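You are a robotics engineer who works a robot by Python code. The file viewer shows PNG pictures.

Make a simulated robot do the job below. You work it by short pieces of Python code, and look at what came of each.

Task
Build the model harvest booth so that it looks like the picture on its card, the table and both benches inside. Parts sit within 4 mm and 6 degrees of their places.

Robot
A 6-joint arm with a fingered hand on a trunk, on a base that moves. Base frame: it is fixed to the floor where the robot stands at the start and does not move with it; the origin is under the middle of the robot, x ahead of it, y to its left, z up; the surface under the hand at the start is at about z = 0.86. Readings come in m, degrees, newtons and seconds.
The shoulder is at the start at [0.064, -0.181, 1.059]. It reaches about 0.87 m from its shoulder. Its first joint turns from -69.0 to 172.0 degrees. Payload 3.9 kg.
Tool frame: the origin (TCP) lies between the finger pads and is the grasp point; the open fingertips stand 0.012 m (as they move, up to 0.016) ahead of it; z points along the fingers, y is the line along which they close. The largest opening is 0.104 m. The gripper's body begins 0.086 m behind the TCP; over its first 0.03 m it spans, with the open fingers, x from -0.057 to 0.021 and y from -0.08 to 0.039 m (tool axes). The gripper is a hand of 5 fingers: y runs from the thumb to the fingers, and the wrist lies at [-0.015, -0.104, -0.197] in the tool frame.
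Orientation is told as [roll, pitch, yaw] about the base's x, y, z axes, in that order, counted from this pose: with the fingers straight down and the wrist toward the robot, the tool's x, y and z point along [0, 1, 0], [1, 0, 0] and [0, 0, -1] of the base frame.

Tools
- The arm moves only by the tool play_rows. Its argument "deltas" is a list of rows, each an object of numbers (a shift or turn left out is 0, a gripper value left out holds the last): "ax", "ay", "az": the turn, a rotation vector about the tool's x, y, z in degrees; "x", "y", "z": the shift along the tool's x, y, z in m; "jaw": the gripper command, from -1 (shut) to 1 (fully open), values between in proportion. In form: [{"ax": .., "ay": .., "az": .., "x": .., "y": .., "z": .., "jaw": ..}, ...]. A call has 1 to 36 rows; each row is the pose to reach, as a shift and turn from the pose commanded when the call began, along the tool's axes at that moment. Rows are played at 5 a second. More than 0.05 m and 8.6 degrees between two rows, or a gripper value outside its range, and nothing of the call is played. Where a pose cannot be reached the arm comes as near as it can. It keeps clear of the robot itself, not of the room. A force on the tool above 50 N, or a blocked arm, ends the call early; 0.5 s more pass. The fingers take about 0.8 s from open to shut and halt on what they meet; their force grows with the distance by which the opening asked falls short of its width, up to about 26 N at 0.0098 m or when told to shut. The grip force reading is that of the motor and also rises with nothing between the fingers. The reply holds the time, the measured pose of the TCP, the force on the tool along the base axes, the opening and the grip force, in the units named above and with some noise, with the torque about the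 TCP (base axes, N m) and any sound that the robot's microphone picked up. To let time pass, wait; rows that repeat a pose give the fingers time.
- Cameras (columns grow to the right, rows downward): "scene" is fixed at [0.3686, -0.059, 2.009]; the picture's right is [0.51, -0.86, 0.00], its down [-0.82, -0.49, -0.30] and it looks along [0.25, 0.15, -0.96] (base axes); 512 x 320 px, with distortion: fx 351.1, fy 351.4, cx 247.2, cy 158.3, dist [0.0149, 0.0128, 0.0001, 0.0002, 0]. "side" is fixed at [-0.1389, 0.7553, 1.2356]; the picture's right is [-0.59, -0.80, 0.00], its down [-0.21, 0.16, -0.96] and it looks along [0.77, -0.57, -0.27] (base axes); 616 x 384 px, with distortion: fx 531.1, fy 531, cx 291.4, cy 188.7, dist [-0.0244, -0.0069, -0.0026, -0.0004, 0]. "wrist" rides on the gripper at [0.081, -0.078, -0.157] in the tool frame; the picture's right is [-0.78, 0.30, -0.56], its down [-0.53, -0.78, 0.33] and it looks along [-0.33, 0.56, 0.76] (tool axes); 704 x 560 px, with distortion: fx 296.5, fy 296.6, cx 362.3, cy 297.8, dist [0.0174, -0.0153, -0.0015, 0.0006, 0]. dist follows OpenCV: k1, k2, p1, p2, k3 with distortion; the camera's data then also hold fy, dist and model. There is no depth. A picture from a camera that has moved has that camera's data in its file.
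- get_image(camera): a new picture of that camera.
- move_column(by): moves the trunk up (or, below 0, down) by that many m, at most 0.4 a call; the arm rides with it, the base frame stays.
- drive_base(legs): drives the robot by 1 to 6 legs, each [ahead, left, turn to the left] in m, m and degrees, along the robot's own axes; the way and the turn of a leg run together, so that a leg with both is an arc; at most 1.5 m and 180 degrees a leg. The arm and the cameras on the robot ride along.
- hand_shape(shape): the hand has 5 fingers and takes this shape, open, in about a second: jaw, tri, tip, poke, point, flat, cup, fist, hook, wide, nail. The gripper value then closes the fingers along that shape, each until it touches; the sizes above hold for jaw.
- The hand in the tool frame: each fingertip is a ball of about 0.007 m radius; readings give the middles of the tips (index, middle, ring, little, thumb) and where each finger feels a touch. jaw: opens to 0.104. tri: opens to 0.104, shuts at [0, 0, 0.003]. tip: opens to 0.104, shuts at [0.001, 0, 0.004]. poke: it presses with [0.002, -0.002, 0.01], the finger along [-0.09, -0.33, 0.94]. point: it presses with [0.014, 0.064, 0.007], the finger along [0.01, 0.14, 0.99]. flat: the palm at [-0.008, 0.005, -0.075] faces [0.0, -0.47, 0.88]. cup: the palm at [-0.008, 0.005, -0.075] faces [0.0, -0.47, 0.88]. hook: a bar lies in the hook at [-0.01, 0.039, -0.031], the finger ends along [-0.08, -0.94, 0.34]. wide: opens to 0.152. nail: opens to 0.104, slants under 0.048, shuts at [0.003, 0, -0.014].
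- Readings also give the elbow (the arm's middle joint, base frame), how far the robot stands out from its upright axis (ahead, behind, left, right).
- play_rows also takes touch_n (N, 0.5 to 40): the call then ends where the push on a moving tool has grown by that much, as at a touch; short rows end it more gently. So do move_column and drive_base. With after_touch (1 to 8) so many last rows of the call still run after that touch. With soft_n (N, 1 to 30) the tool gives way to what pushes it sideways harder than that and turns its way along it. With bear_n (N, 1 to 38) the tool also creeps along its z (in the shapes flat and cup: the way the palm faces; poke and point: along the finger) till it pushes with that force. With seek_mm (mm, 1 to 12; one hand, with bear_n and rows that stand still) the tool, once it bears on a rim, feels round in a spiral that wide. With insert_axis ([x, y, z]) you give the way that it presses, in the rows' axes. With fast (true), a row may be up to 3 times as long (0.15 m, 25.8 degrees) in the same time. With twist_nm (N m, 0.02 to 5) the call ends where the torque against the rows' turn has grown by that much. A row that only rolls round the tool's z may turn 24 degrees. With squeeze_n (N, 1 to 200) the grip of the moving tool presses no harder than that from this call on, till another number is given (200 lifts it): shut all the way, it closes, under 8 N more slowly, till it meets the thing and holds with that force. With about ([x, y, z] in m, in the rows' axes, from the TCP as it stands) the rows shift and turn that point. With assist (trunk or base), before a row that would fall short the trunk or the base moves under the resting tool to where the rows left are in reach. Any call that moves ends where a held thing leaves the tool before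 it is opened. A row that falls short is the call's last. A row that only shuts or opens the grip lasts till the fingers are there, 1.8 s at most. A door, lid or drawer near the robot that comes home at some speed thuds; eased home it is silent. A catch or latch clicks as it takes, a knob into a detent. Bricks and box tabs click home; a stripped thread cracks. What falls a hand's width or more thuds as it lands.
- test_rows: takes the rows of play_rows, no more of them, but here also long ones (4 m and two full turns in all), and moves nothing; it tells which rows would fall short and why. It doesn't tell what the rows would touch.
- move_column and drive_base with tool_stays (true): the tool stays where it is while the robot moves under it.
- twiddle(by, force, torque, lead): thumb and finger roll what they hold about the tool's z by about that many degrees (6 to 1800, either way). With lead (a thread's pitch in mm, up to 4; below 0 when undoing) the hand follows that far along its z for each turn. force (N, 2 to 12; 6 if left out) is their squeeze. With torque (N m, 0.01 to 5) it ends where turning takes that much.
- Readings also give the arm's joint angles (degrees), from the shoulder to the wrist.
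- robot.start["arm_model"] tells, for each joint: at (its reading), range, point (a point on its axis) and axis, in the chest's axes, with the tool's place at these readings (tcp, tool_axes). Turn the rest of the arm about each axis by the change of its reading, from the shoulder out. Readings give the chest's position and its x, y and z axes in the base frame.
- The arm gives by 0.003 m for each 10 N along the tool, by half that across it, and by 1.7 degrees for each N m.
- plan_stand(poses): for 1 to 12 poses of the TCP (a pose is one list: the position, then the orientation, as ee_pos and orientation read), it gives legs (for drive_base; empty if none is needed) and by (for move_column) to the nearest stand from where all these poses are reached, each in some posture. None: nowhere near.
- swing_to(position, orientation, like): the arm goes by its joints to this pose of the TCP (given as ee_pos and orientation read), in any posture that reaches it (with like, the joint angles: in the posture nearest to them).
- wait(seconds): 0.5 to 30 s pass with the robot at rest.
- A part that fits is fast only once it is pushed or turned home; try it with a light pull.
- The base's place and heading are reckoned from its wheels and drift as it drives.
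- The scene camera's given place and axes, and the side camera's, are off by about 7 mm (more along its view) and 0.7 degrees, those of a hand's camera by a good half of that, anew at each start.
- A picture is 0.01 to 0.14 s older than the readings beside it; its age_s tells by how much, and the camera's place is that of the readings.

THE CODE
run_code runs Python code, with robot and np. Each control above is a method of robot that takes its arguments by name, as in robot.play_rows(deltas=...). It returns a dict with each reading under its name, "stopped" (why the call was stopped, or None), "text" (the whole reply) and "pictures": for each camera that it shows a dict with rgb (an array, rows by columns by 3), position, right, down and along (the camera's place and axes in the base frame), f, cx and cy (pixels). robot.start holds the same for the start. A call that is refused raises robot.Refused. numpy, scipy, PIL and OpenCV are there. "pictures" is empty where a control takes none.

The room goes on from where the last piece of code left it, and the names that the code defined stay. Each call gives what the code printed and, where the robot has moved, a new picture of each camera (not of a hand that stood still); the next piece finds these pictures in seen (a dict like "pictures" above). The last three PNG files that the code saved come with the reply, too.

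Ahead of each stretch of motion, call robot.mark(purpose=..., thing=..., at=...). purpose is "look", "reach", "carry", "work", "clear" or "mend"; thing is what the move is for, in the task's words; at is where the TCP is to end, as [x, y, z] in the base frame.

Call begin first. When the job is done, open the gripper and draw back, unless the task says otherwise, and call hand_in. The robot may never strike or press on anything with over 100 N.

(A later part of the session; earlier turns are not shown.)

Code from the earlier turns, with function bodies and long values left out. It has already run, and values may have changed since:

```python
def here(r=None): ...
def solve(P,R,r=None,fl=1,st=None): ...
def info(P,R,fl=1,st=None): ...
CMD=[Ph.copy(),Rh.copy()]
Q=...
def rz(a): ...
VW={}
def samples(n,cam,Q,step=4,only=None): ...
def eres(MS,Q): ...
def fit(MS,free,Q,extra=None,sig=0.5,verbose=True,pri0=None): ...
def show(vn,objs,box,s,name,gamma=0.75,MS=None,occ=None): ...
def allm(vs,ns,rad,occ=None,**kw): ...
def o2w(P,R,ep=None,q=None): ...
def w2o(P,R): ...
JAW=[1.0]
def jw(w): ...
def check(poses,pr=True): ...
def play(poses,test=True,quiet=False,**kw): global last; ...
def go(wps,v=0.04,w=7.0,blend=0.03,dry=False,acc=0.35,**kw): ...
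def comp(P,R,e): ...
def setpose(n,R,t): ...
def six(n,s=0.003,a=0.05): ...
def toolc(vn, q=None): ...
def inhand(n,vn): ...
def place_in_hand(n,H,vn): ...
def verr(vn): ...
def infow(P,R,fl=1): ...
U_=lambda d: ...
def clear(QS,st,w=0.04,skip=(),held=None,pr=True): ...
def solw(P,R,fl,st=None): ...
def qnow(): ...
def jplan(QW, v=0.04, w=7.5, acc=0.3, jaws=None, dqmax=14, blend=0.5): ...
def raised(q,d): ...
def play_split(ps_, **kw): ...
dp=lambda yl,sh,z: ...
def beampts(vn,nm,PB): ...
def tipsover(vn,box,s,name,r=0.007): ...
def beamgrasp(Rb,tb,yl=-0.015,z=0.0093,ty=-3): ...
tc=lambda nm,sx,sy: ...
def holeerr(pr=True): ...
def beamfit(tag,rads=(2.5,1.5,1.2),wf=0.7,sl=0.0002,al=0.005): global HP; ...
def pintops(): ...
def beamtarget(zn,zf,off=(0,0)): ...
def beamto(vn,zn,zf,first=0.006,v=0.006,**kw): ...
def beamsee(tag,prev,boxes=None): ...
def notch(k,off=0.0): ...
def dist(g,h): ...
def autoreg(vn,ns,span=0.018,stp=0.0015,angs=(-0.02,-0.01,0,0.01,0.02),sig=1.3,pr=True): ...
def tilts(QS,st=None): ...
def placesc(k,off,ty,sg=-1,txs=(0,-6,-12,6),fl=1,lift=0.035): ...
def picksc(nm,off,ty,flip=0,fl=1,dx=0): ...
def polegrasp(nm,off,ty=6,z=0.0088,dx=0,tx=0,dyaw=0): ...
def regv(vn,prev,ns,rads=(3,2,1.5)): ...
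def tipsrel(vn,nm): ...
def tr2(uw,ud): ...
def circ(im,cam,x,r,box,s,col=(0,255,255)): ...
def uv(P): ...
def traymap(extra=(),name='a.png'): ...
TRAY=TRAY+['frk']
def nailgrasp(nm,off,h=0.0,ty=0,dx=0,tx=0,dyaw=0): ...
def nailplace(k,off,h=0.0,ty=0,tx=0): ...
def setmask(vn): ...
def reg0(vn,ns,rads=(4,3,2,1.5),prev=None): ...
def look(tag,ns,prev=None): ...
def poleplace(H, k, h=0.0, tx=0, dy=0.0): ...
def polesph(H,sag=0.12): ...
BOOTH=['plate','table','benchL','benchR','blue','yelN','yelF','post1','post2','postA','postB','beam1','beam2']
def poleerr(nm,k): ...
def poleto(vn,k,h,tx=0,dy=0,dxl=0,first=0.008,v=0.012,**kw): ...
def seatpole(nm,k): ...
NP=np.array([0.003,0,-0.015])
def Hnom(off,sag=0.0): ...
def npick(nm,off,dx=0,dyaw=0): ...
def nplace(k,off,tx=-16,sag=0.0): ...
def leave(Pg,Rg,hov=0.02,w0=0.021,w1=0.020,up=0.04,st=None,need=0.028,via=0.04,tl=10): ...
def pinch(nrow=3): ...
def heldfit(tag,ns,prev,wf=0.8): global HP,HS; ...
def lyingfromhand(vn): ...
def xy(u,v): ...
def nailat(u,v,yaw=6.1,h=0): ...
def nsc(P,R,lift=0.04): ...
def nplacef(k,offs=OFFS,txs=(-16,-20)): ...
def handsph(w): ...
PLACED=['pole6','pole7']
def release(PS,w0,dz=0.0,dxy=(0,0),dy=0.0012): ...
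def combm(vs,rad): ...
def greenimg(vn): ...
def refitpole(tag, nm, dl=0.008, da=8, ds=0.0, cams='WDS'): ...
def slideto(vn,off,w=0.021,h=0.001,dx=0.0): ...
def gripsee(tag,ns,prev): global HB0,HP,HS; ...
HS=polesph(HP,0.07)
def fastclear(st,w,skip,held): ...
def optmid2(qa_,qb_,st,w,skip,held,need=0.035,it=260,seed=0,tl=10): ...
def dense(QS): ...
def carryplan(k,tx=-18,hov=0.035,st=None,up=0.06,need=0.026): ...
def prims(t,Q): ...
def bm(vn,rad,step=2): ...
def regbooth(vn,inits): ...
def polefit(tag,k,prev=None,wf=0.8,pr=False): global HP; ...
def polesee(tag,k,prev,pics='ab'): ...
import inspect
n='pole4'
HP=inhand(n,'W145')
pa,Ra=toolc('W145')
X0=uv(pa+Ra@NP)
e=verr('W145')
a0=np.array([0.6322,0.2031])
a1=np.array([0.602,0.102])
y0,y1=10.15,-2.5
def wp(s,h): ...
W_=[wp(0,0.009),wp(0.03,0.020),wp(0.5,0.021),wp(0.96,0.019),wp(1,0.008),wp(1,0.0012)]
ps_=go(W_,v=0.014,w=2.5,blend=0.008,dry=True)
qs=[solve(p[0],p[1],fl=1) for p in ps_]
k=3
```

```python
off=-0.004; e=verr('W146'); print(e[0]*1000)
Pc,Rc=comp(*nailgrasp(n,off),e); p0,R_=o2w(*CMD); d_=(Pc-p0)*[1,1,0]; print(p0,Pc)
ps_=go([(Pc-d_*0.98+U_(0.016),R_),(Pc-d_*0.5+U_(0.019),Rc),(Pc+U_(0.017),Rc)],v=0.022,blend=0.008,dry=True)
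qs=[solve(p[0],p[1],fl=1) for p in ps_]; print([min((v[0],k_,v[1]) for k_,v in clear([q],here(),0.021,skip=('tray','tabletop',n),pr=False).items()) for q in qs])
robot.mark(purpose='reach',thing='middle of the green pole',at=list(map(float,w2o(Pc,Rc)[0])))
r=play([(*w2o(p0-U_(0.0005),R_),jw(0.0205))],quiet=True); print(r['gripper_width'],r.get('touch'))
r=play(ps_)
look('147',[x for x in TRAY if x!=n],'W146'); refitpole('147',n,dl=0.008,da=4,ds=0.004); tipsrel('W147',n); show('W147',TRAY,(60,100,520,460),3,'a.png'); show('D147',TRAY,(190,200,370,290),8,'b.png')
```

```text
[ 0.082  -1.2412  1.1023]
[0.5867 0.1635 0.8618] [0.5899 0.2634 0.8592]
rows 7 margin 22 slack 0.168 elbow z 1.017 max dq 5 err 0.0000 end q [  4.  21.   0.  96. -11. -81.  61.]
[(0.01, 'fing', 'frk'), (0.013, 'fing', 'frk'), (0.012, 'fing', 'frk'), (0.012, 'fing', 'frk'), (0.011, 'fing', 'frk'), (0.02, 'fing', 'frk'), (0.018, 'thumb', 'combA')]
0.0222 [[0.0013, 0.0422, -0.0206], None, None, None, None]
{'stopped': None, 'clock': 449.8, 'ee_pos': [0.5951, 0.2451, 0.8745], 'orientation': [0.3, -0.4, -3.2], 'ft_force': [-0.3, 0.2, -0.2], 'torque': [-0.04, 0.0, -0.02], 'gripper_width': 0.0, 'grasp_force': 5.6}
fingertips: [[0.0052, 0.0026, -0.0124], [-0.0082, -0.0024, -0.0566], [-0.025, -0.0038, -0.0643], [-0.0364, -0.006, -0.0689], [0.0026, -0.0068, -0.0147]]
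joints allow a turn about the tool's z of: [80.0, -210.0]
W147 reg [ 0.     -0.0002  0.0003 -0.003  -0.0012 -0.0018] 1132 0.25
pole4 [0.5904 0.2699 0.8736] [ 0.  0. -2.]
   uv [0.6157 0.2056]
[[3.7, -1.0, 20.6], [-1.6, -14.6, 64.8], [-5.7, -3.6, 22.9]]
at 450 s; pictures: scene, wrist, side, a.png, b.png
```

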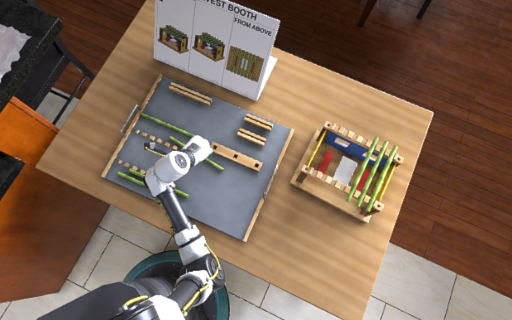

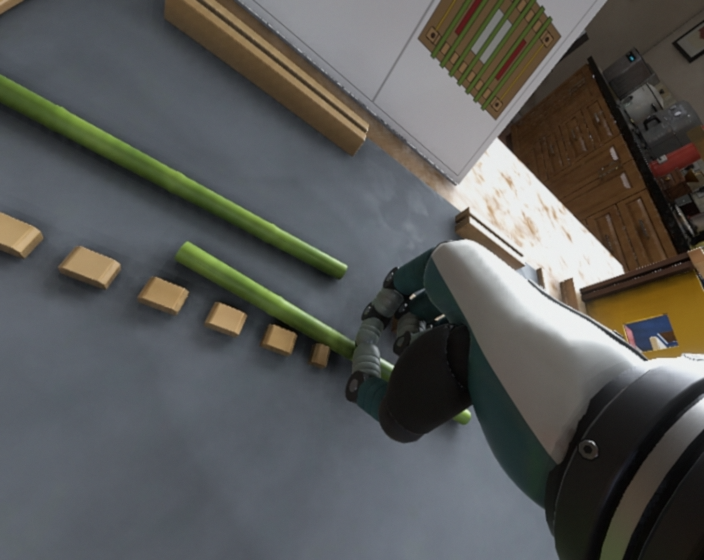

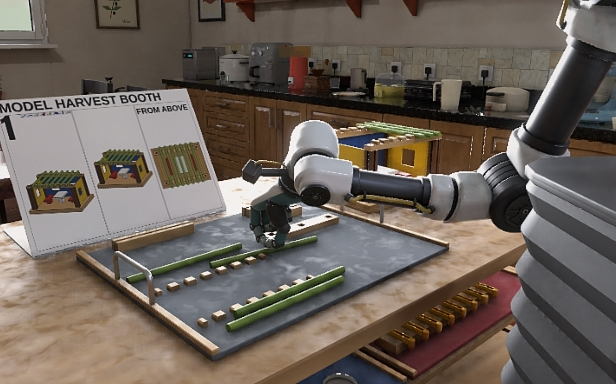

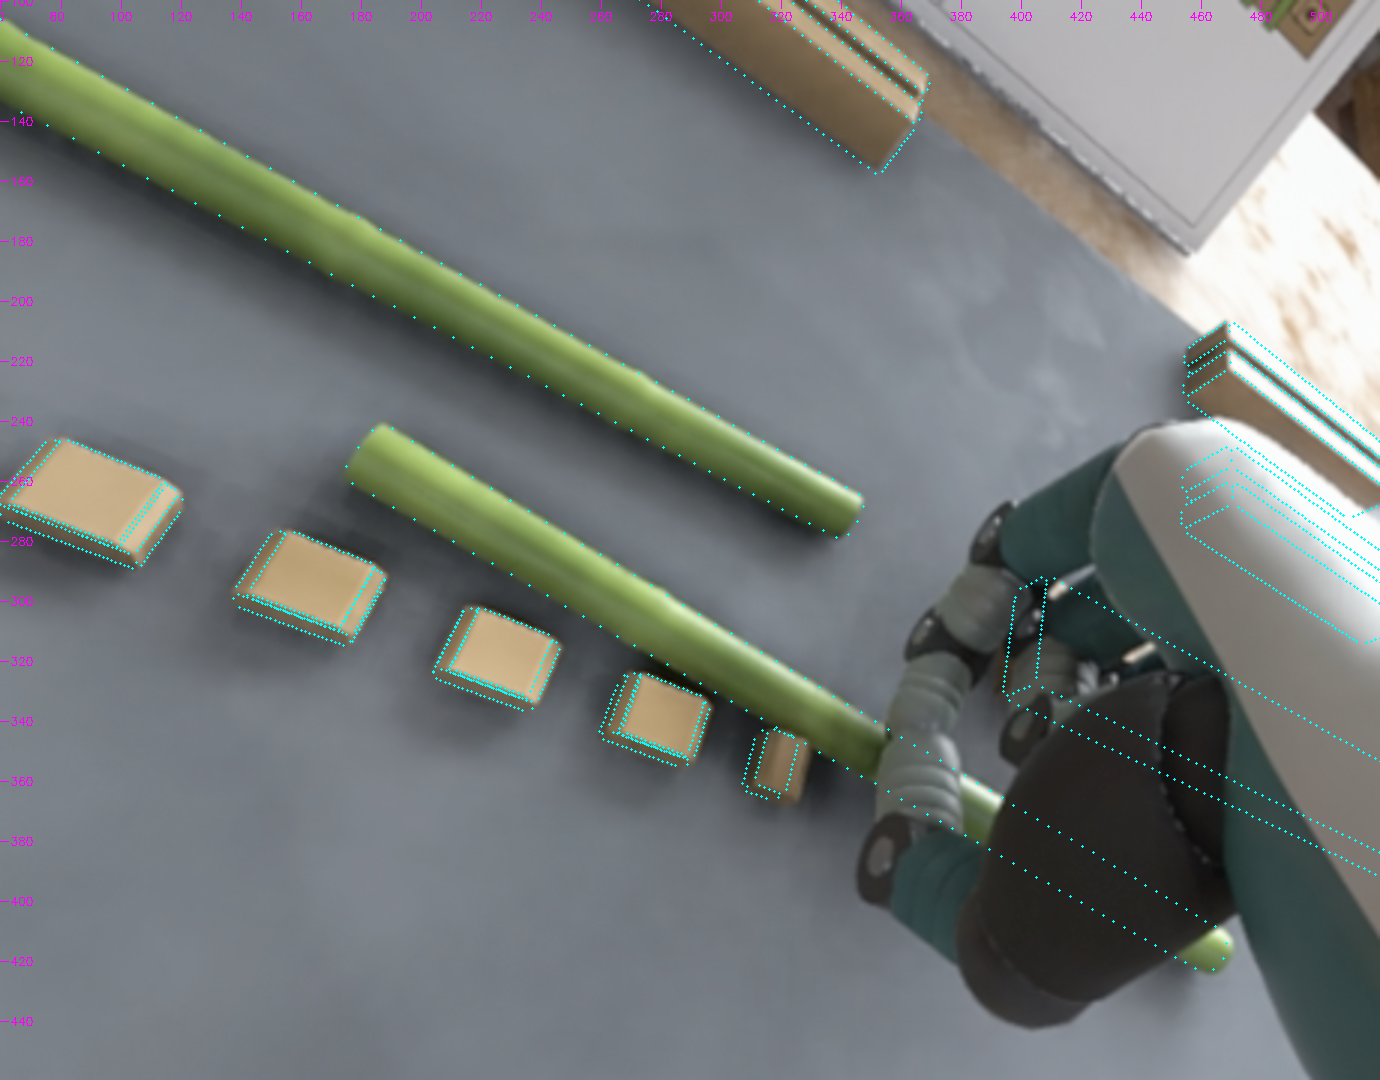

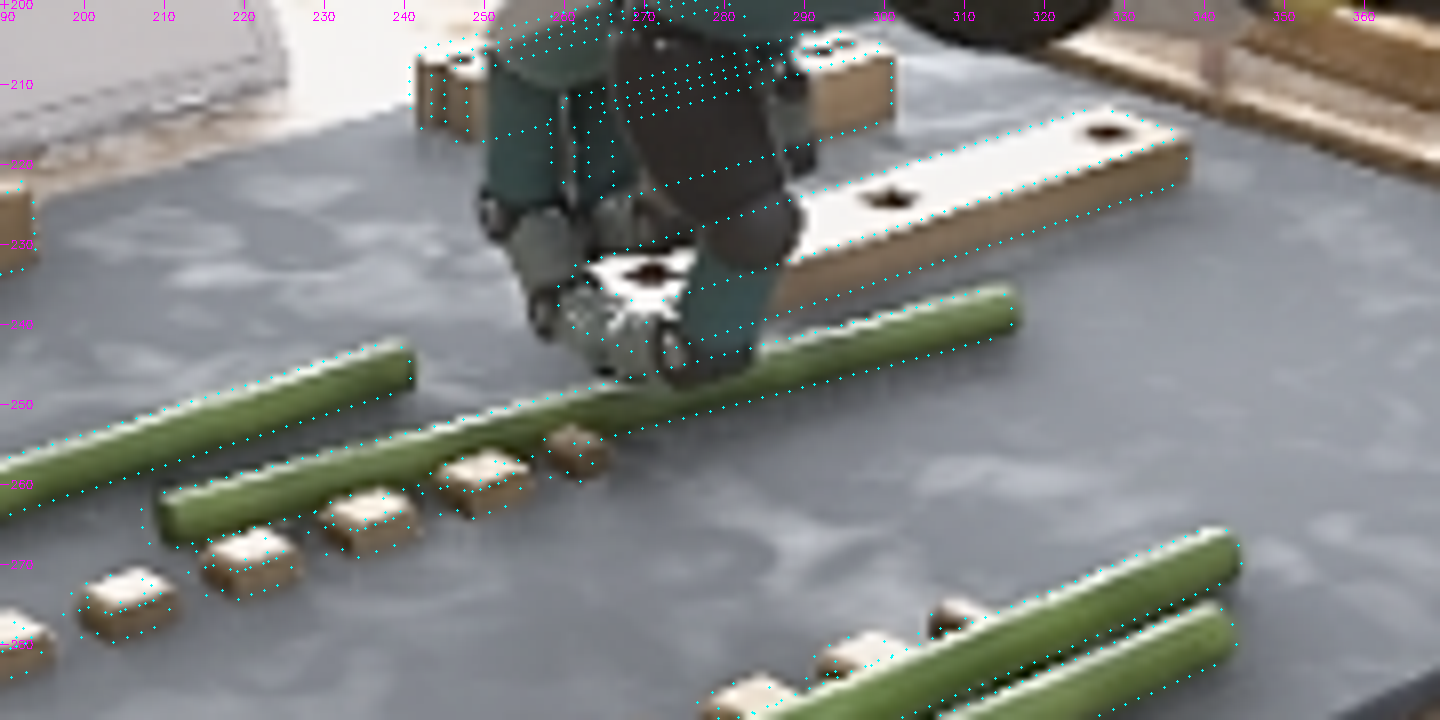

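```python
e=verr('W147'); Pc,Rc=comp(*nailgrasp(n,-0.004),e); p0,R_=o2w(*CMD); print((Pc-p0)*1000)
r=play([(*w2o(Pc*[1,1,0]+U_(p0[2]),Rc),jw(0.020))],quiet=True); print(r['gripper_width'],r.get('touch'),JAW)
if r['gripper_width']>0.017:
    r=go([(Pc+U_(0.001),Rc)],v=0.005,blend=0.003,touch_n=2.5)
look('148',[x for x in TRAY if x!=n],'W147'); tipsrel('W148',n); show('W148',TRAY,(280,260,440,420),8,'a.png')
```

```text
[ -1.2095  -0.7762 -15.7012]
0.0169 None [-0.6097560975609756]
W148 reg [-0.0011  0.0001  0.001  -0.0027 -0.0013 -0.0014] 1144 0.26
[[16.2, -3.4, 22.3], [-3.6, -15.3, 56.7], [-17.4, -4.4, 23.4]]
at 451 s; pictures: scene, wrist, side, a.png
```

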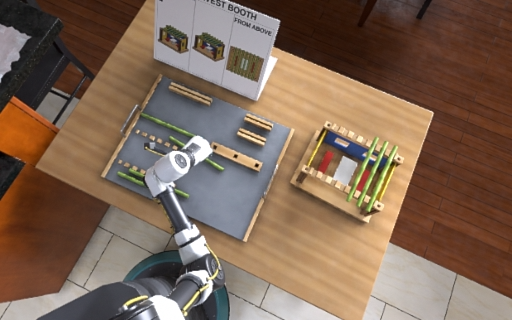

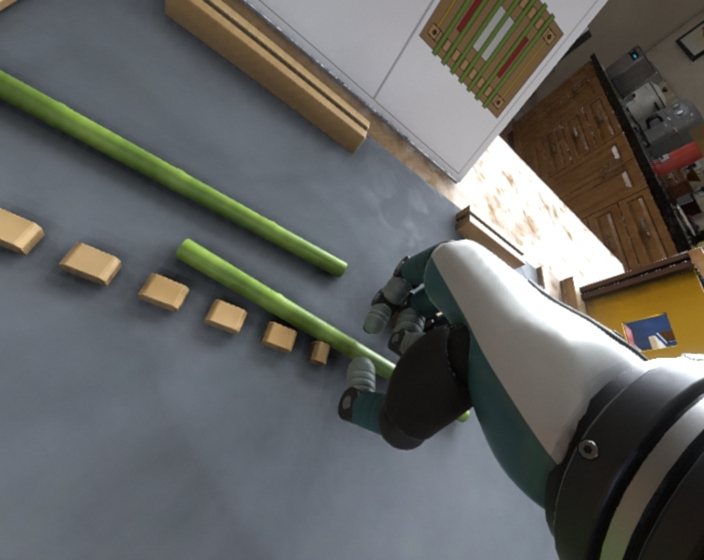

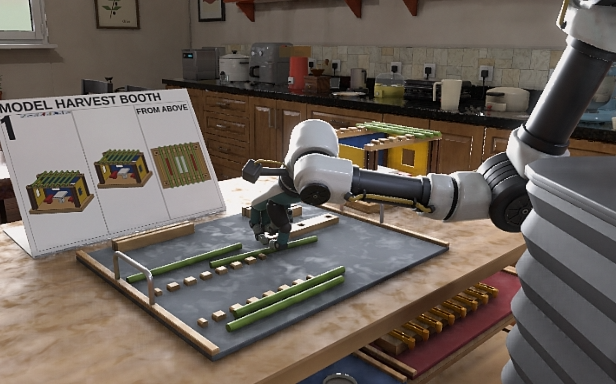

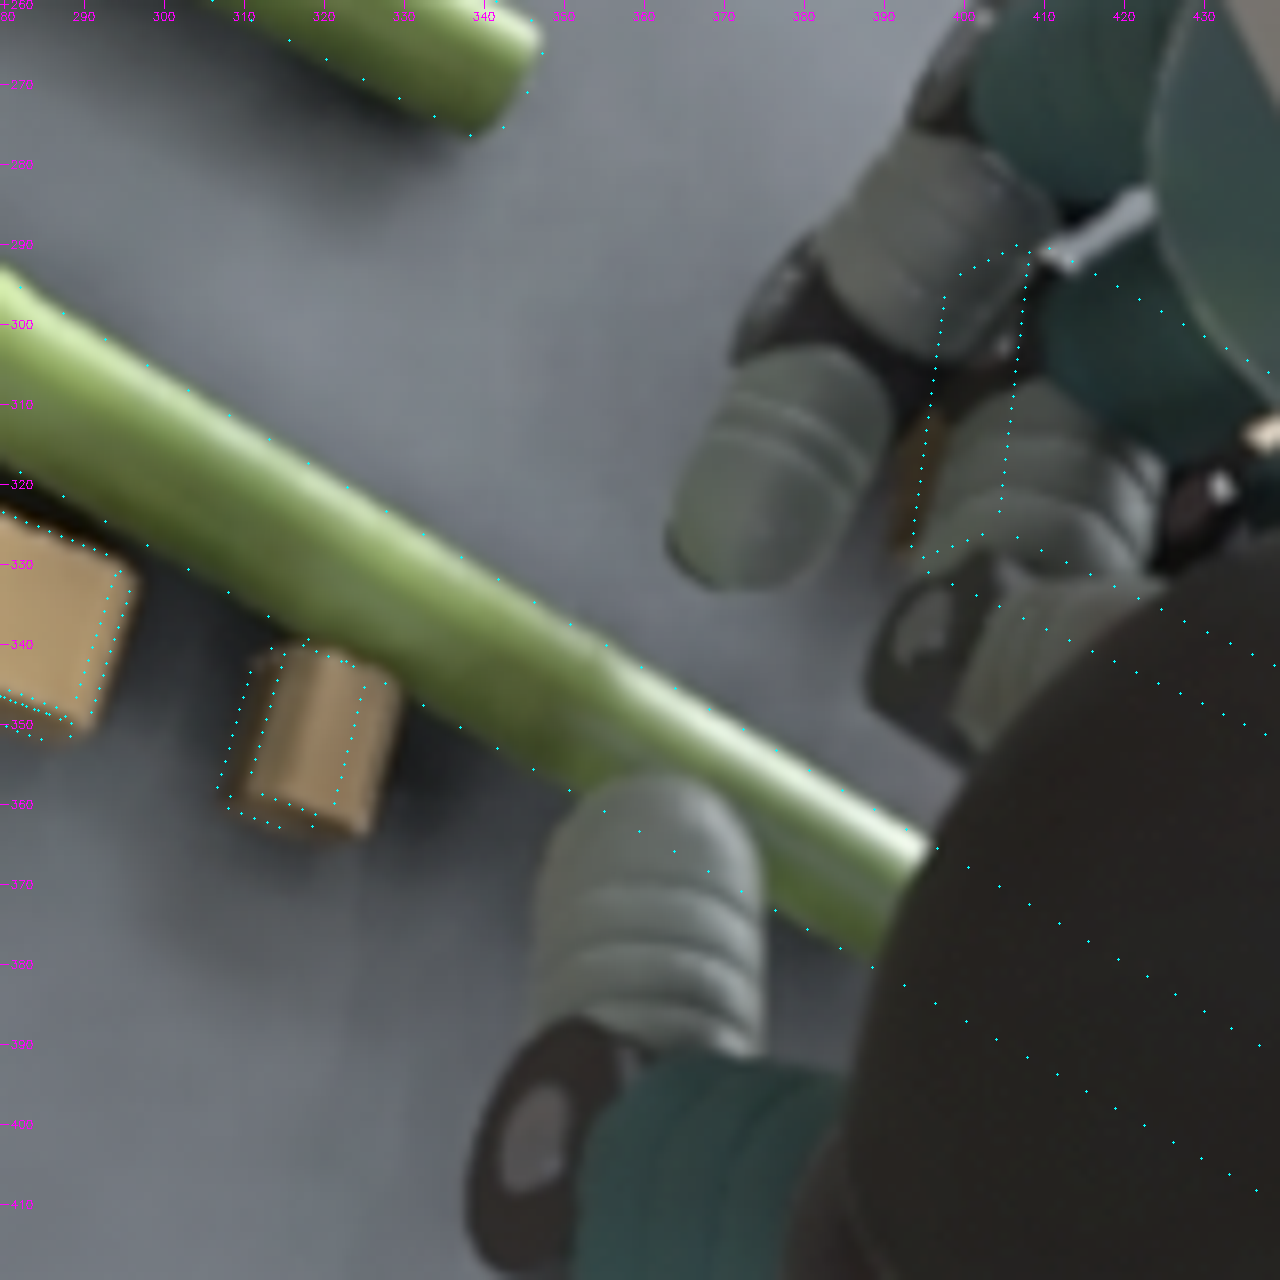

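```python
r=go([(Pc+U_(0.001),Rc)],v=0.005,blend=0.003,touch_n=2.5)
t=r.get('touch') or [None]*5
if not r['stopped'] and all(x is None for x in t[1:4]):
    r=pinch()
gripsee('149',TRAY,'W148'); show('W149',TRAY,(280,260,440,420),8,'a.png')
```

```text
rows 5 margin 22 slack 0.160 elbow z 1.016 max dq 1 err 0.0000 end q [  4.  20.   0.  94. -11. -78.  61.]
{'stopped': None, 'clock': 451.9, 'ee_pos': [0.5944, 0.2446, 0.8619], 'orientation': [0.1, 0.2, -3.1], 'ft_force': [0.4, -0.1, 0.7], 'torque': [0.04, 0.03, -0.04], 'gripper_width': 0.0198, 'grasp_force': 0.0}
fingertips: [[0.0033, 0.0176, -0.0129], [-0.0081, -0.0032, -0.0469], [-0.025, -0.0071, -0.0547], [-0.0361, -0.0079, -0.0614], [0.0018, -0.0179, -0.0143]]
joints allow a turn about the tool's z of: [90.0, -180.0]
[0.594, 0.2438, 0.8611] [0.21, -0.27, 1.84] [[0.0066, 0.0136, -0.0074], None, None, None, None]
{'stopped': None, 'clock': 453.8, 'ee_pos': [0.5942, 0.2439, 0.861], 'orientation': [0.2, -0.1, -3.2], 'ft_force': [0.8, 0.2, 2.0], 'torque': [0.01, -0.04, 0.0], 'gripper_width': 0.0107, 'grasp_force': 4.7}
mean force: [1.07, -0.66, 3.19]
fingertips: [[0.0042, 0.0109, -0.0146], [-0.0077, -0.0028, -0.0478], [-0.0256, -0.007, -0.0565], [-0.0361, -0.0079, -0.0614], [0.0021, -0.0146, -0.0146]]
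touch: [[0.0041, 0.0122, -0.0086], -, -, -, [0.0021, -0.0069, -0.0129]]
joints allow a turn about the tool's z of: [90.0, -180.0]
W149 reg [ 0.0001 -0.0003  0.0002 -0.0027 -0.0009 -0.0014] 1107 0.27
pole4 [0.5898 0.27   0.8736] [ 0.    0.   -2.59]
   uv [0.6152 0.2058]
[[11.5, -3.6, 8.1], [-2.1, -15.6, 41.3], [-14.0, -5.9, 8.1]]
[1.    0.008 0.   ] [  7.9  -0.6 -12.3]
at 454 s; pictures: scene, wrist, side, a.png
```

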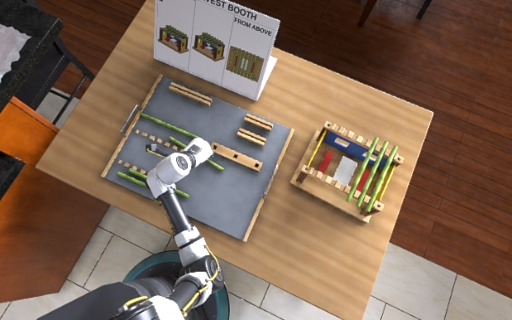

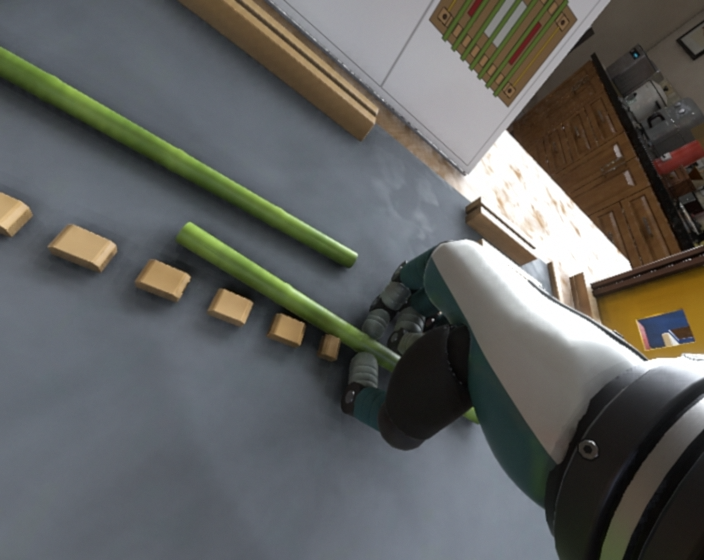

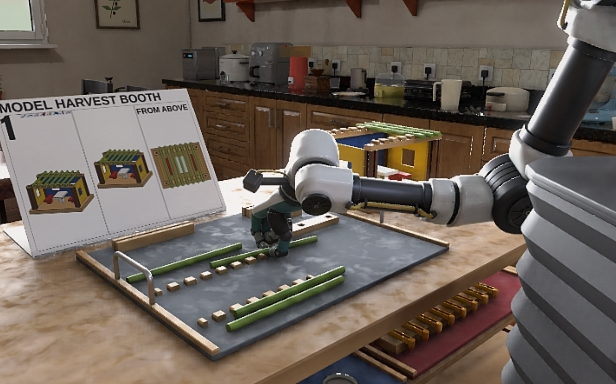

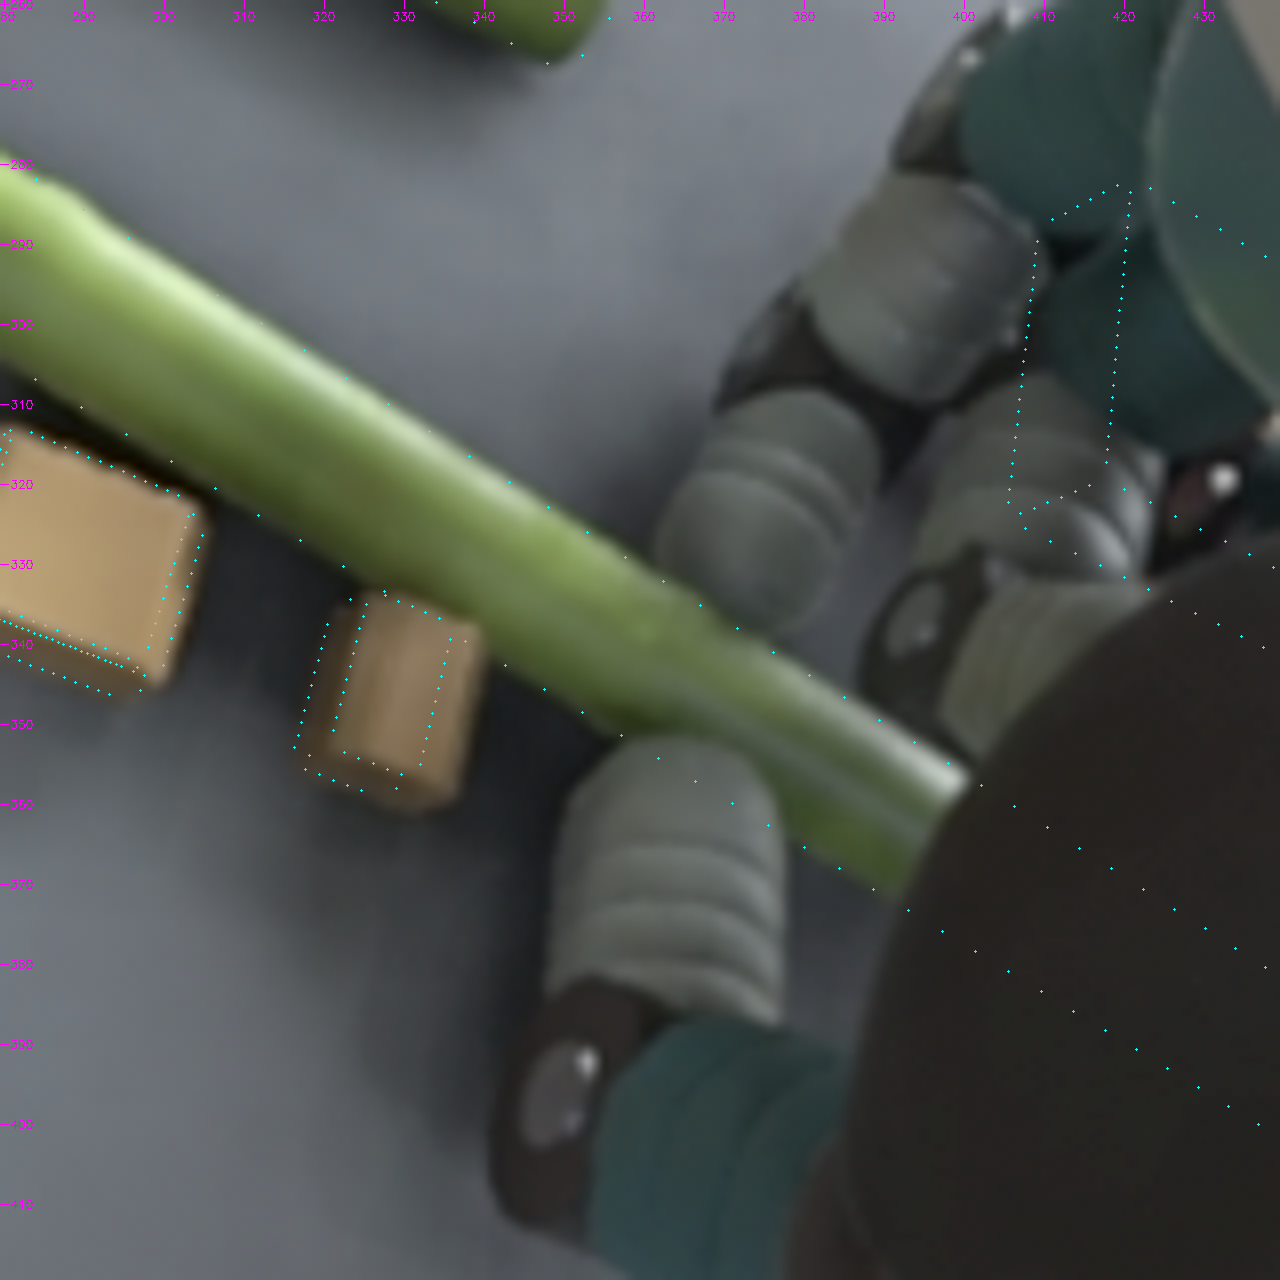

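```python
k=3; tx=-20
Ph,Rh=poleplace(HP,k,0.035,tx)
robot.mark(purpose='carry',thing='green pole to the fourth notch',at=list(map(float,w2o(*poleplace(HP,k,0,tx))[0])))
p0,R_=o2w(*CMD); r=play([(*w2o(p0+U_(d),R_),None) for d in (0.008,0.016)])
look('150',[x for x in TRAY if x!=n],'W149'); place_in_hand(n,HP,'W150')
show('W150',TRAY,(150,200,490,450),4,'a.png'); show('D150',TRAY,(190,200,370,290),8,'b.png')
```

```text
{'stopped': None, 'clock': 454.7, 'ee_pos': [0.5945, 0.244, 0.8754], 'orientation': [0.1, 0.3, -3.2], 'ft_force': [0.3, -0.1, -1.0], 'torque': [0.0, 0.01, 0.01], 'gripper_width': 0.0083, 'grasp_force': 5.4}
fingertips: [[0.0029, 0.0104, -0.0137], [-0.0078, -0.0029, -0.0571], [-0.0246, -0.0062, -0.0629], [-0.036, -0.0053, -0.0683], [0.0025, -0.0124, -0.0137]]
touch: [[0.0042, 0.0052, -0.0145], -, -, -, [0.0031, -0.0073, -0.0141]]
joints allow a turn about the tool's z of: [80.0, -210.0]
W150 reg [-0.0003 -0.0005 -0.0003 -0.004   0.0006 -0.0007] 1133 0.28
at 455 s; pictures: scene, wrist, side, a.png, b.png
```

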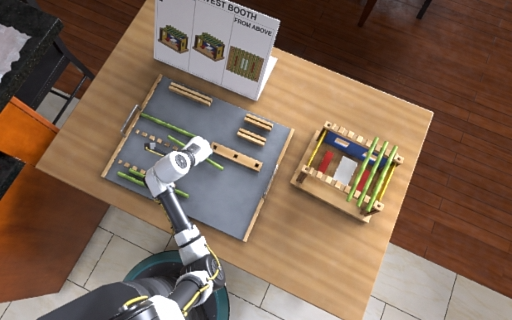

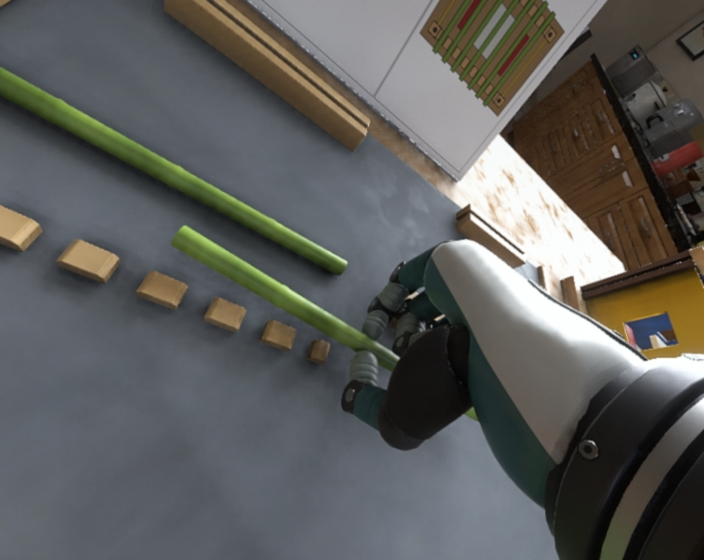

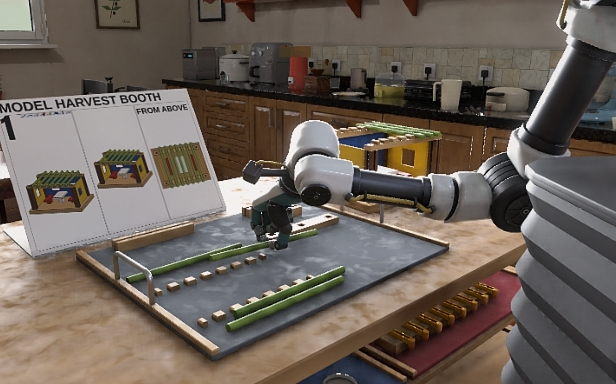

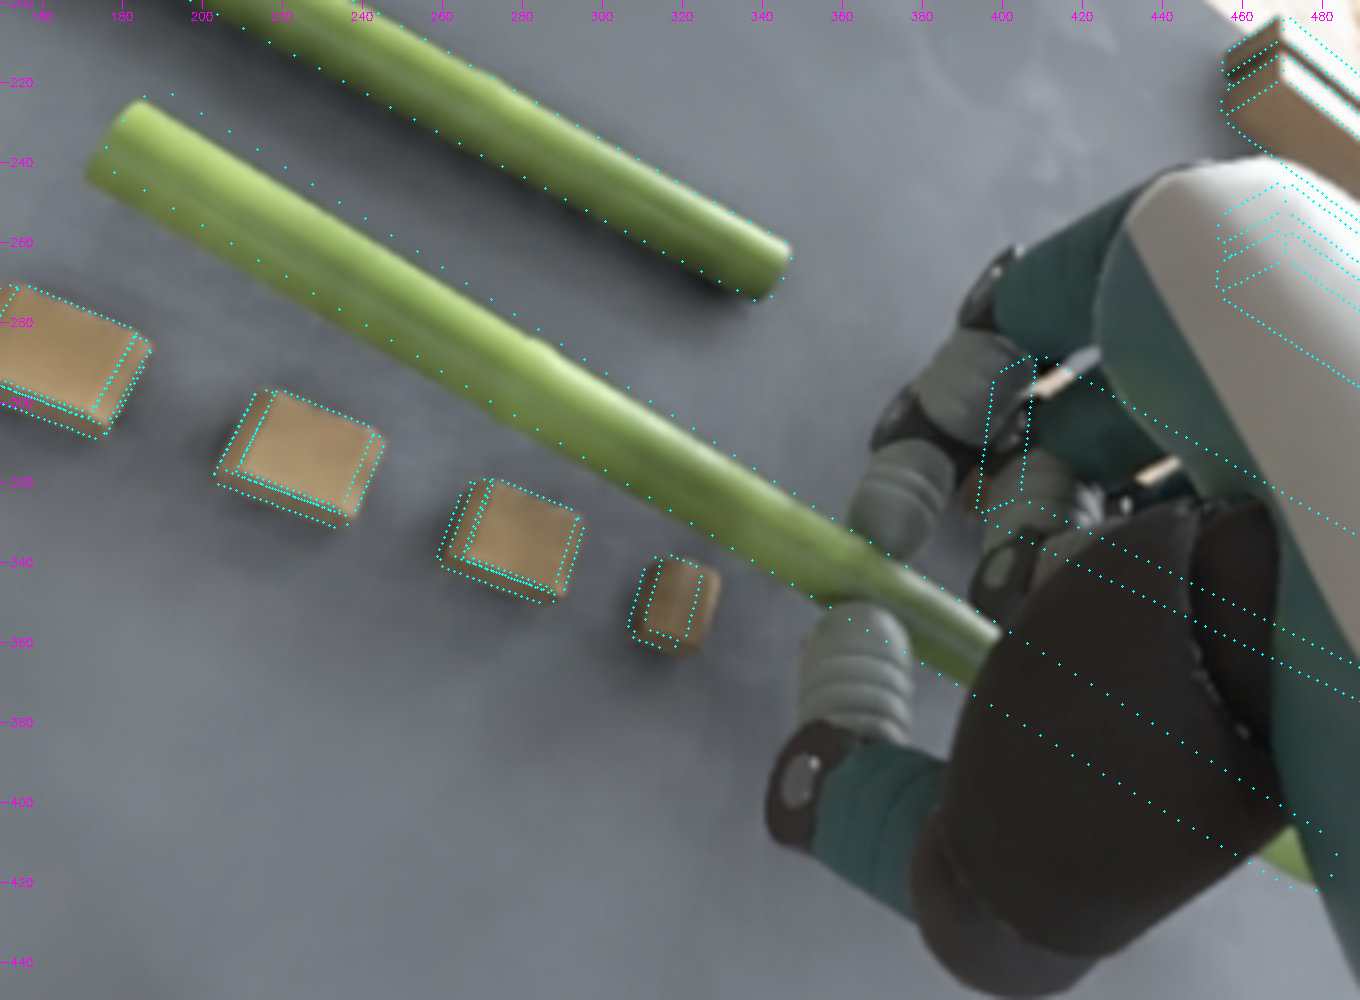

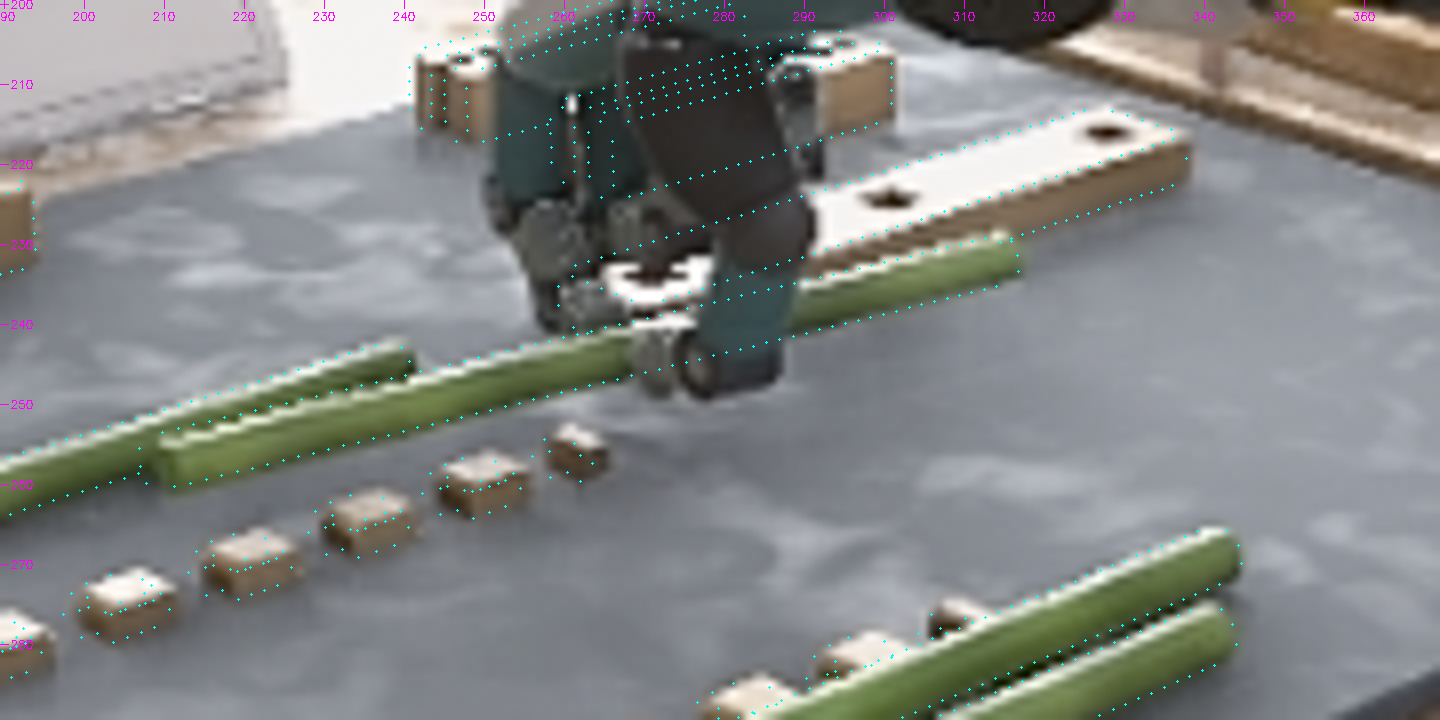

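```python
def airfit(tag):
    global HP,HS
    vn='W'+tag; place_in_hand(n,HP,vn)
    for rad in (4,3,2,1.5,1.2):
        M_=allm([vn],[n],rad,step=1.5); F_=allm(['D'+tag,'S'+tag],[n],1.5,step=1)
        for m in F_: m['w']=m['w']*0.6
        fit(M_+F_,six(n,0.002,0.03),Q,verbose=False)
    HP=inhand(n,vn); HS=polesph(HP,0.05); print([(m['v'],len(e),float(np.median(np.abs(e)).round(2))) for m,e in zip(M_+F_,eres(M_+F_,Q))],HP[0][:,1].round(3),(HP[1]*1000).round(1))
airfit('150')
def carry2(k,tx=-18,hov=0.035,st=None,up=0.045,need=0.026):
    Ph,Rh=poleplace(HP,k,hov,tx); qh=solw(Ph,Rh,1,st); q0=qnow(); q1=raised(q0,U_(up))
    print(info(*w2o(Ph,Rh),1,st),'|',info(*w2o(*poleplace(HP,k,0,tx)),1,st))
    mid=optmid2(q1,qh,here(),0.008,(n,),HS,need=need)
    QS,PS=jplan([q0,q1]+mid[1:],v=0.04,w=7.0,acc=0.3); cl=clear(dense(QS[3:]),here(),0.008,skip=(n,),held=HS)
    mm=check(PS); print(tilts(QS)); return QS,PS,cl,mm
QS,PS,cl,mm=carry2(3,-20); print(JAW)
```

```text
[('W150', 66, 0.09), ('D150', 117, 0.27), ('S150', 86, 0.46)] [ 1.    -0.014  0.002] [  8.4  -0.7 -11.7]
q [ 15.  64.   0.  44.   6. -98. 105.] m 16 slack 0.027 elbow [ 0.43 -0.07  1.19] | q [ 20.  60.   0.  36.  -0. -93. 105.] m 22 slack 0.016 elbow [ 0.43 -0.05  1.18]
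  mid [ 0.581  0.027  8.701  7.689 19.997]
  clear {'thumb': (0.039, 'pole3', 28), 'fing': (0.031, 'pole3', 28), 'held': (0.023, 'beam1', 27)}
rows 18 margin 9 slack 0.027 elbow z 1.019 max dq 5 err 0.0000 end q [ 15.  64.   0.  44.   6. -98. 105.]
[ 0.  0.  2.  3.  5.  6.  7.  7.  8.  8.  7.  7.  7.  8. 11. 15. 18. 20.]
[-1]
at 455 s; pictures: none, as the robot has not moved
```

```python
r=play_split(PS)
prevb=[v for v in VW if v.startswith('W14') and v<'W143']; print(prevb)
out=polesee('151',3,prevb[-2] if len(prevb)>1 else prevb[-1],'abc')
```

```text
{'stopped': None, 'clock': 458.9, 'ee_pos': [0.762, -0.2229, 1.0405], 'orientation': [0.2, -20.1, -90.0], 'ft_force': [-0.5, 0.5, -0.1], 'torque': [0.01, 0.02, 0.0], 'gripper_width': 0.0068, 'grasp_force': 5.5}
fingertips: [[0.0043, 0.0088, -0.0144], [-0.0078, -0.0029, -0.0571], [-0.0245, -0.0059, -0.0642], [-0.036, -0.0053, -0.0683], [0.0025, -0.0124, -0.0137]]
touch: [[0.003, 0.0046, -0.0116], -, -, -, [0.0026, -0.007, -0.014]]
joints allow a turn about the tool's z of: [10.0, 0.0]
['W14', 'W140', 'W141', 'W142']
code21:98: RuntimeWarning: invalid value encountered in sqrt
  m=s*w*np.sqrt(1-sn*sn)+v*sn; segs.append((m-e,m+e,True))
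code21:122: RuntimeWarning: invalid value encountered in cast
  if 'mask' in VW[vn]: ok&=VW[vn]['mask'][np.clip(U[:,1],0,Hh-1).astype(int),np.clip(U[:,0],0,Ww-1).astype(int)]==0
Traceback (most recent call last):
  File "code321", line 30, in regbooth
    M_=bm(vn,rad); fit(M_,fr(vn+':',0.001,0.0015),Q,verbose=False)
  File "code321", line 16, in bm
    for m in allm([vn],BOOTH+PLACED,rad,step=step,silonly=rad>2):
             ~~~~^^^^^^^^^^^^^^^^^^^^^^^^^^^^^^^^^^^^^^^^^^^^^^^
  File "code22", line 28, in allm
    m=measure(v,n,Q,occ or list(OB),rad if VW[v]['kind']=='W' else min(rad,1.5),**kw)
  File "code21", line 122, in measure
    if 'mask' in VW[vn]: ok&=VW[vn]['mask'][np.clip(U[:,1],0,Hh-1).astype(int),np.clip(U[:,0],0,Ww-1).astype(int)]==0
                             ~~~~~~~~~~~~~~^^^^^^^^^^^^^^^^^^^^^^^^^^^^^^^^^^^^^^^^^^^^^^^^^^^^^^^^^^^^^^^^^^^^^^^
IndexError: index -9223372036854775808 is out of bounds for axis 0 with size 560
at 459 s; pictures: scene, wrist, side
```

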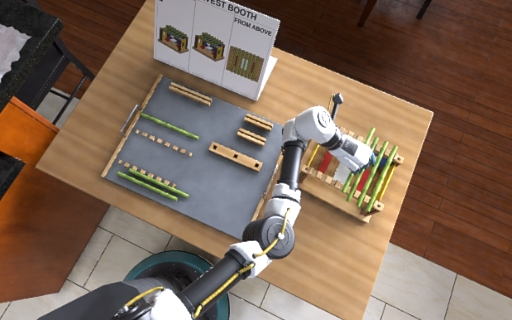

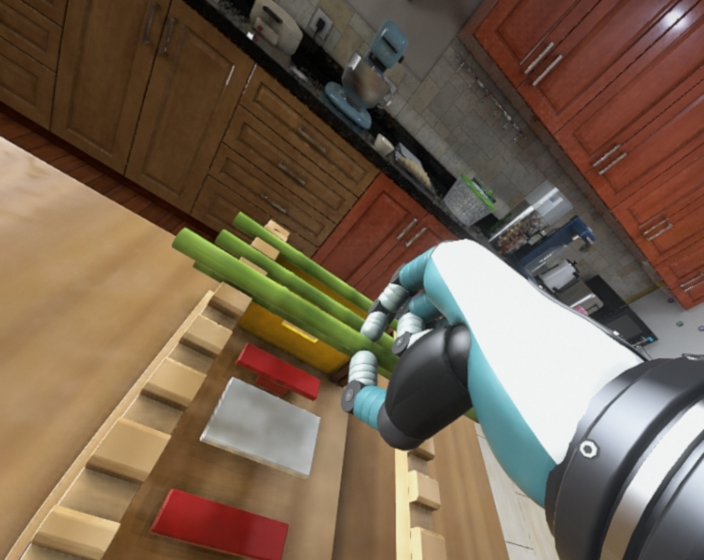

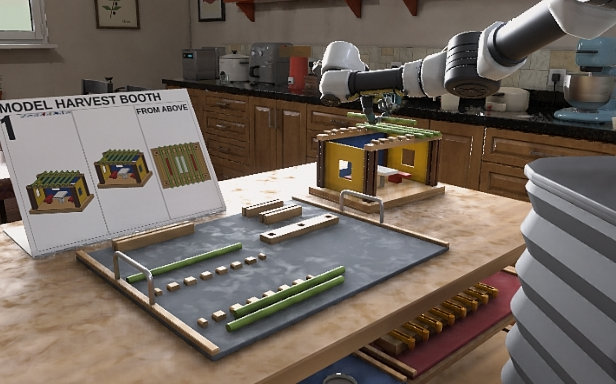

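```python
src=inspect.getsource(samples)
exec(src.replace("sn=h.min()/dd\n","sn=min(0.99,h.min()/dd)\n"))
out=polefit('151',3,'W141')
show('W151',BOOTH+PLACED+[n],(100,180,520,540),3,'a.png'); show('D151',[n,'beam1','beam2']+PLACED,(305,95,460,165),8,'b.png'); show('S151',[n,'beam1','beam2']+PLACED,(290,110,420,230),6,'c.png')
```

```text
W151 708 reg [ 0.0022 -0.0022 -0.0014  0.0015  0.0049  0.0031] [('W151', 52, 0.25), ('D151', 92, 0.56)] axis in hand [ 1.    -0.009  0.019] [  8.3  -1.3 -11.8]
pole-seat back [ 6.1 -3.3 31.5] mid [ 6.2 -2.9 33.3] front [ 6.2 -2.5 35.1]
at 459 s; pictures: a.png, b.png, c.png
```

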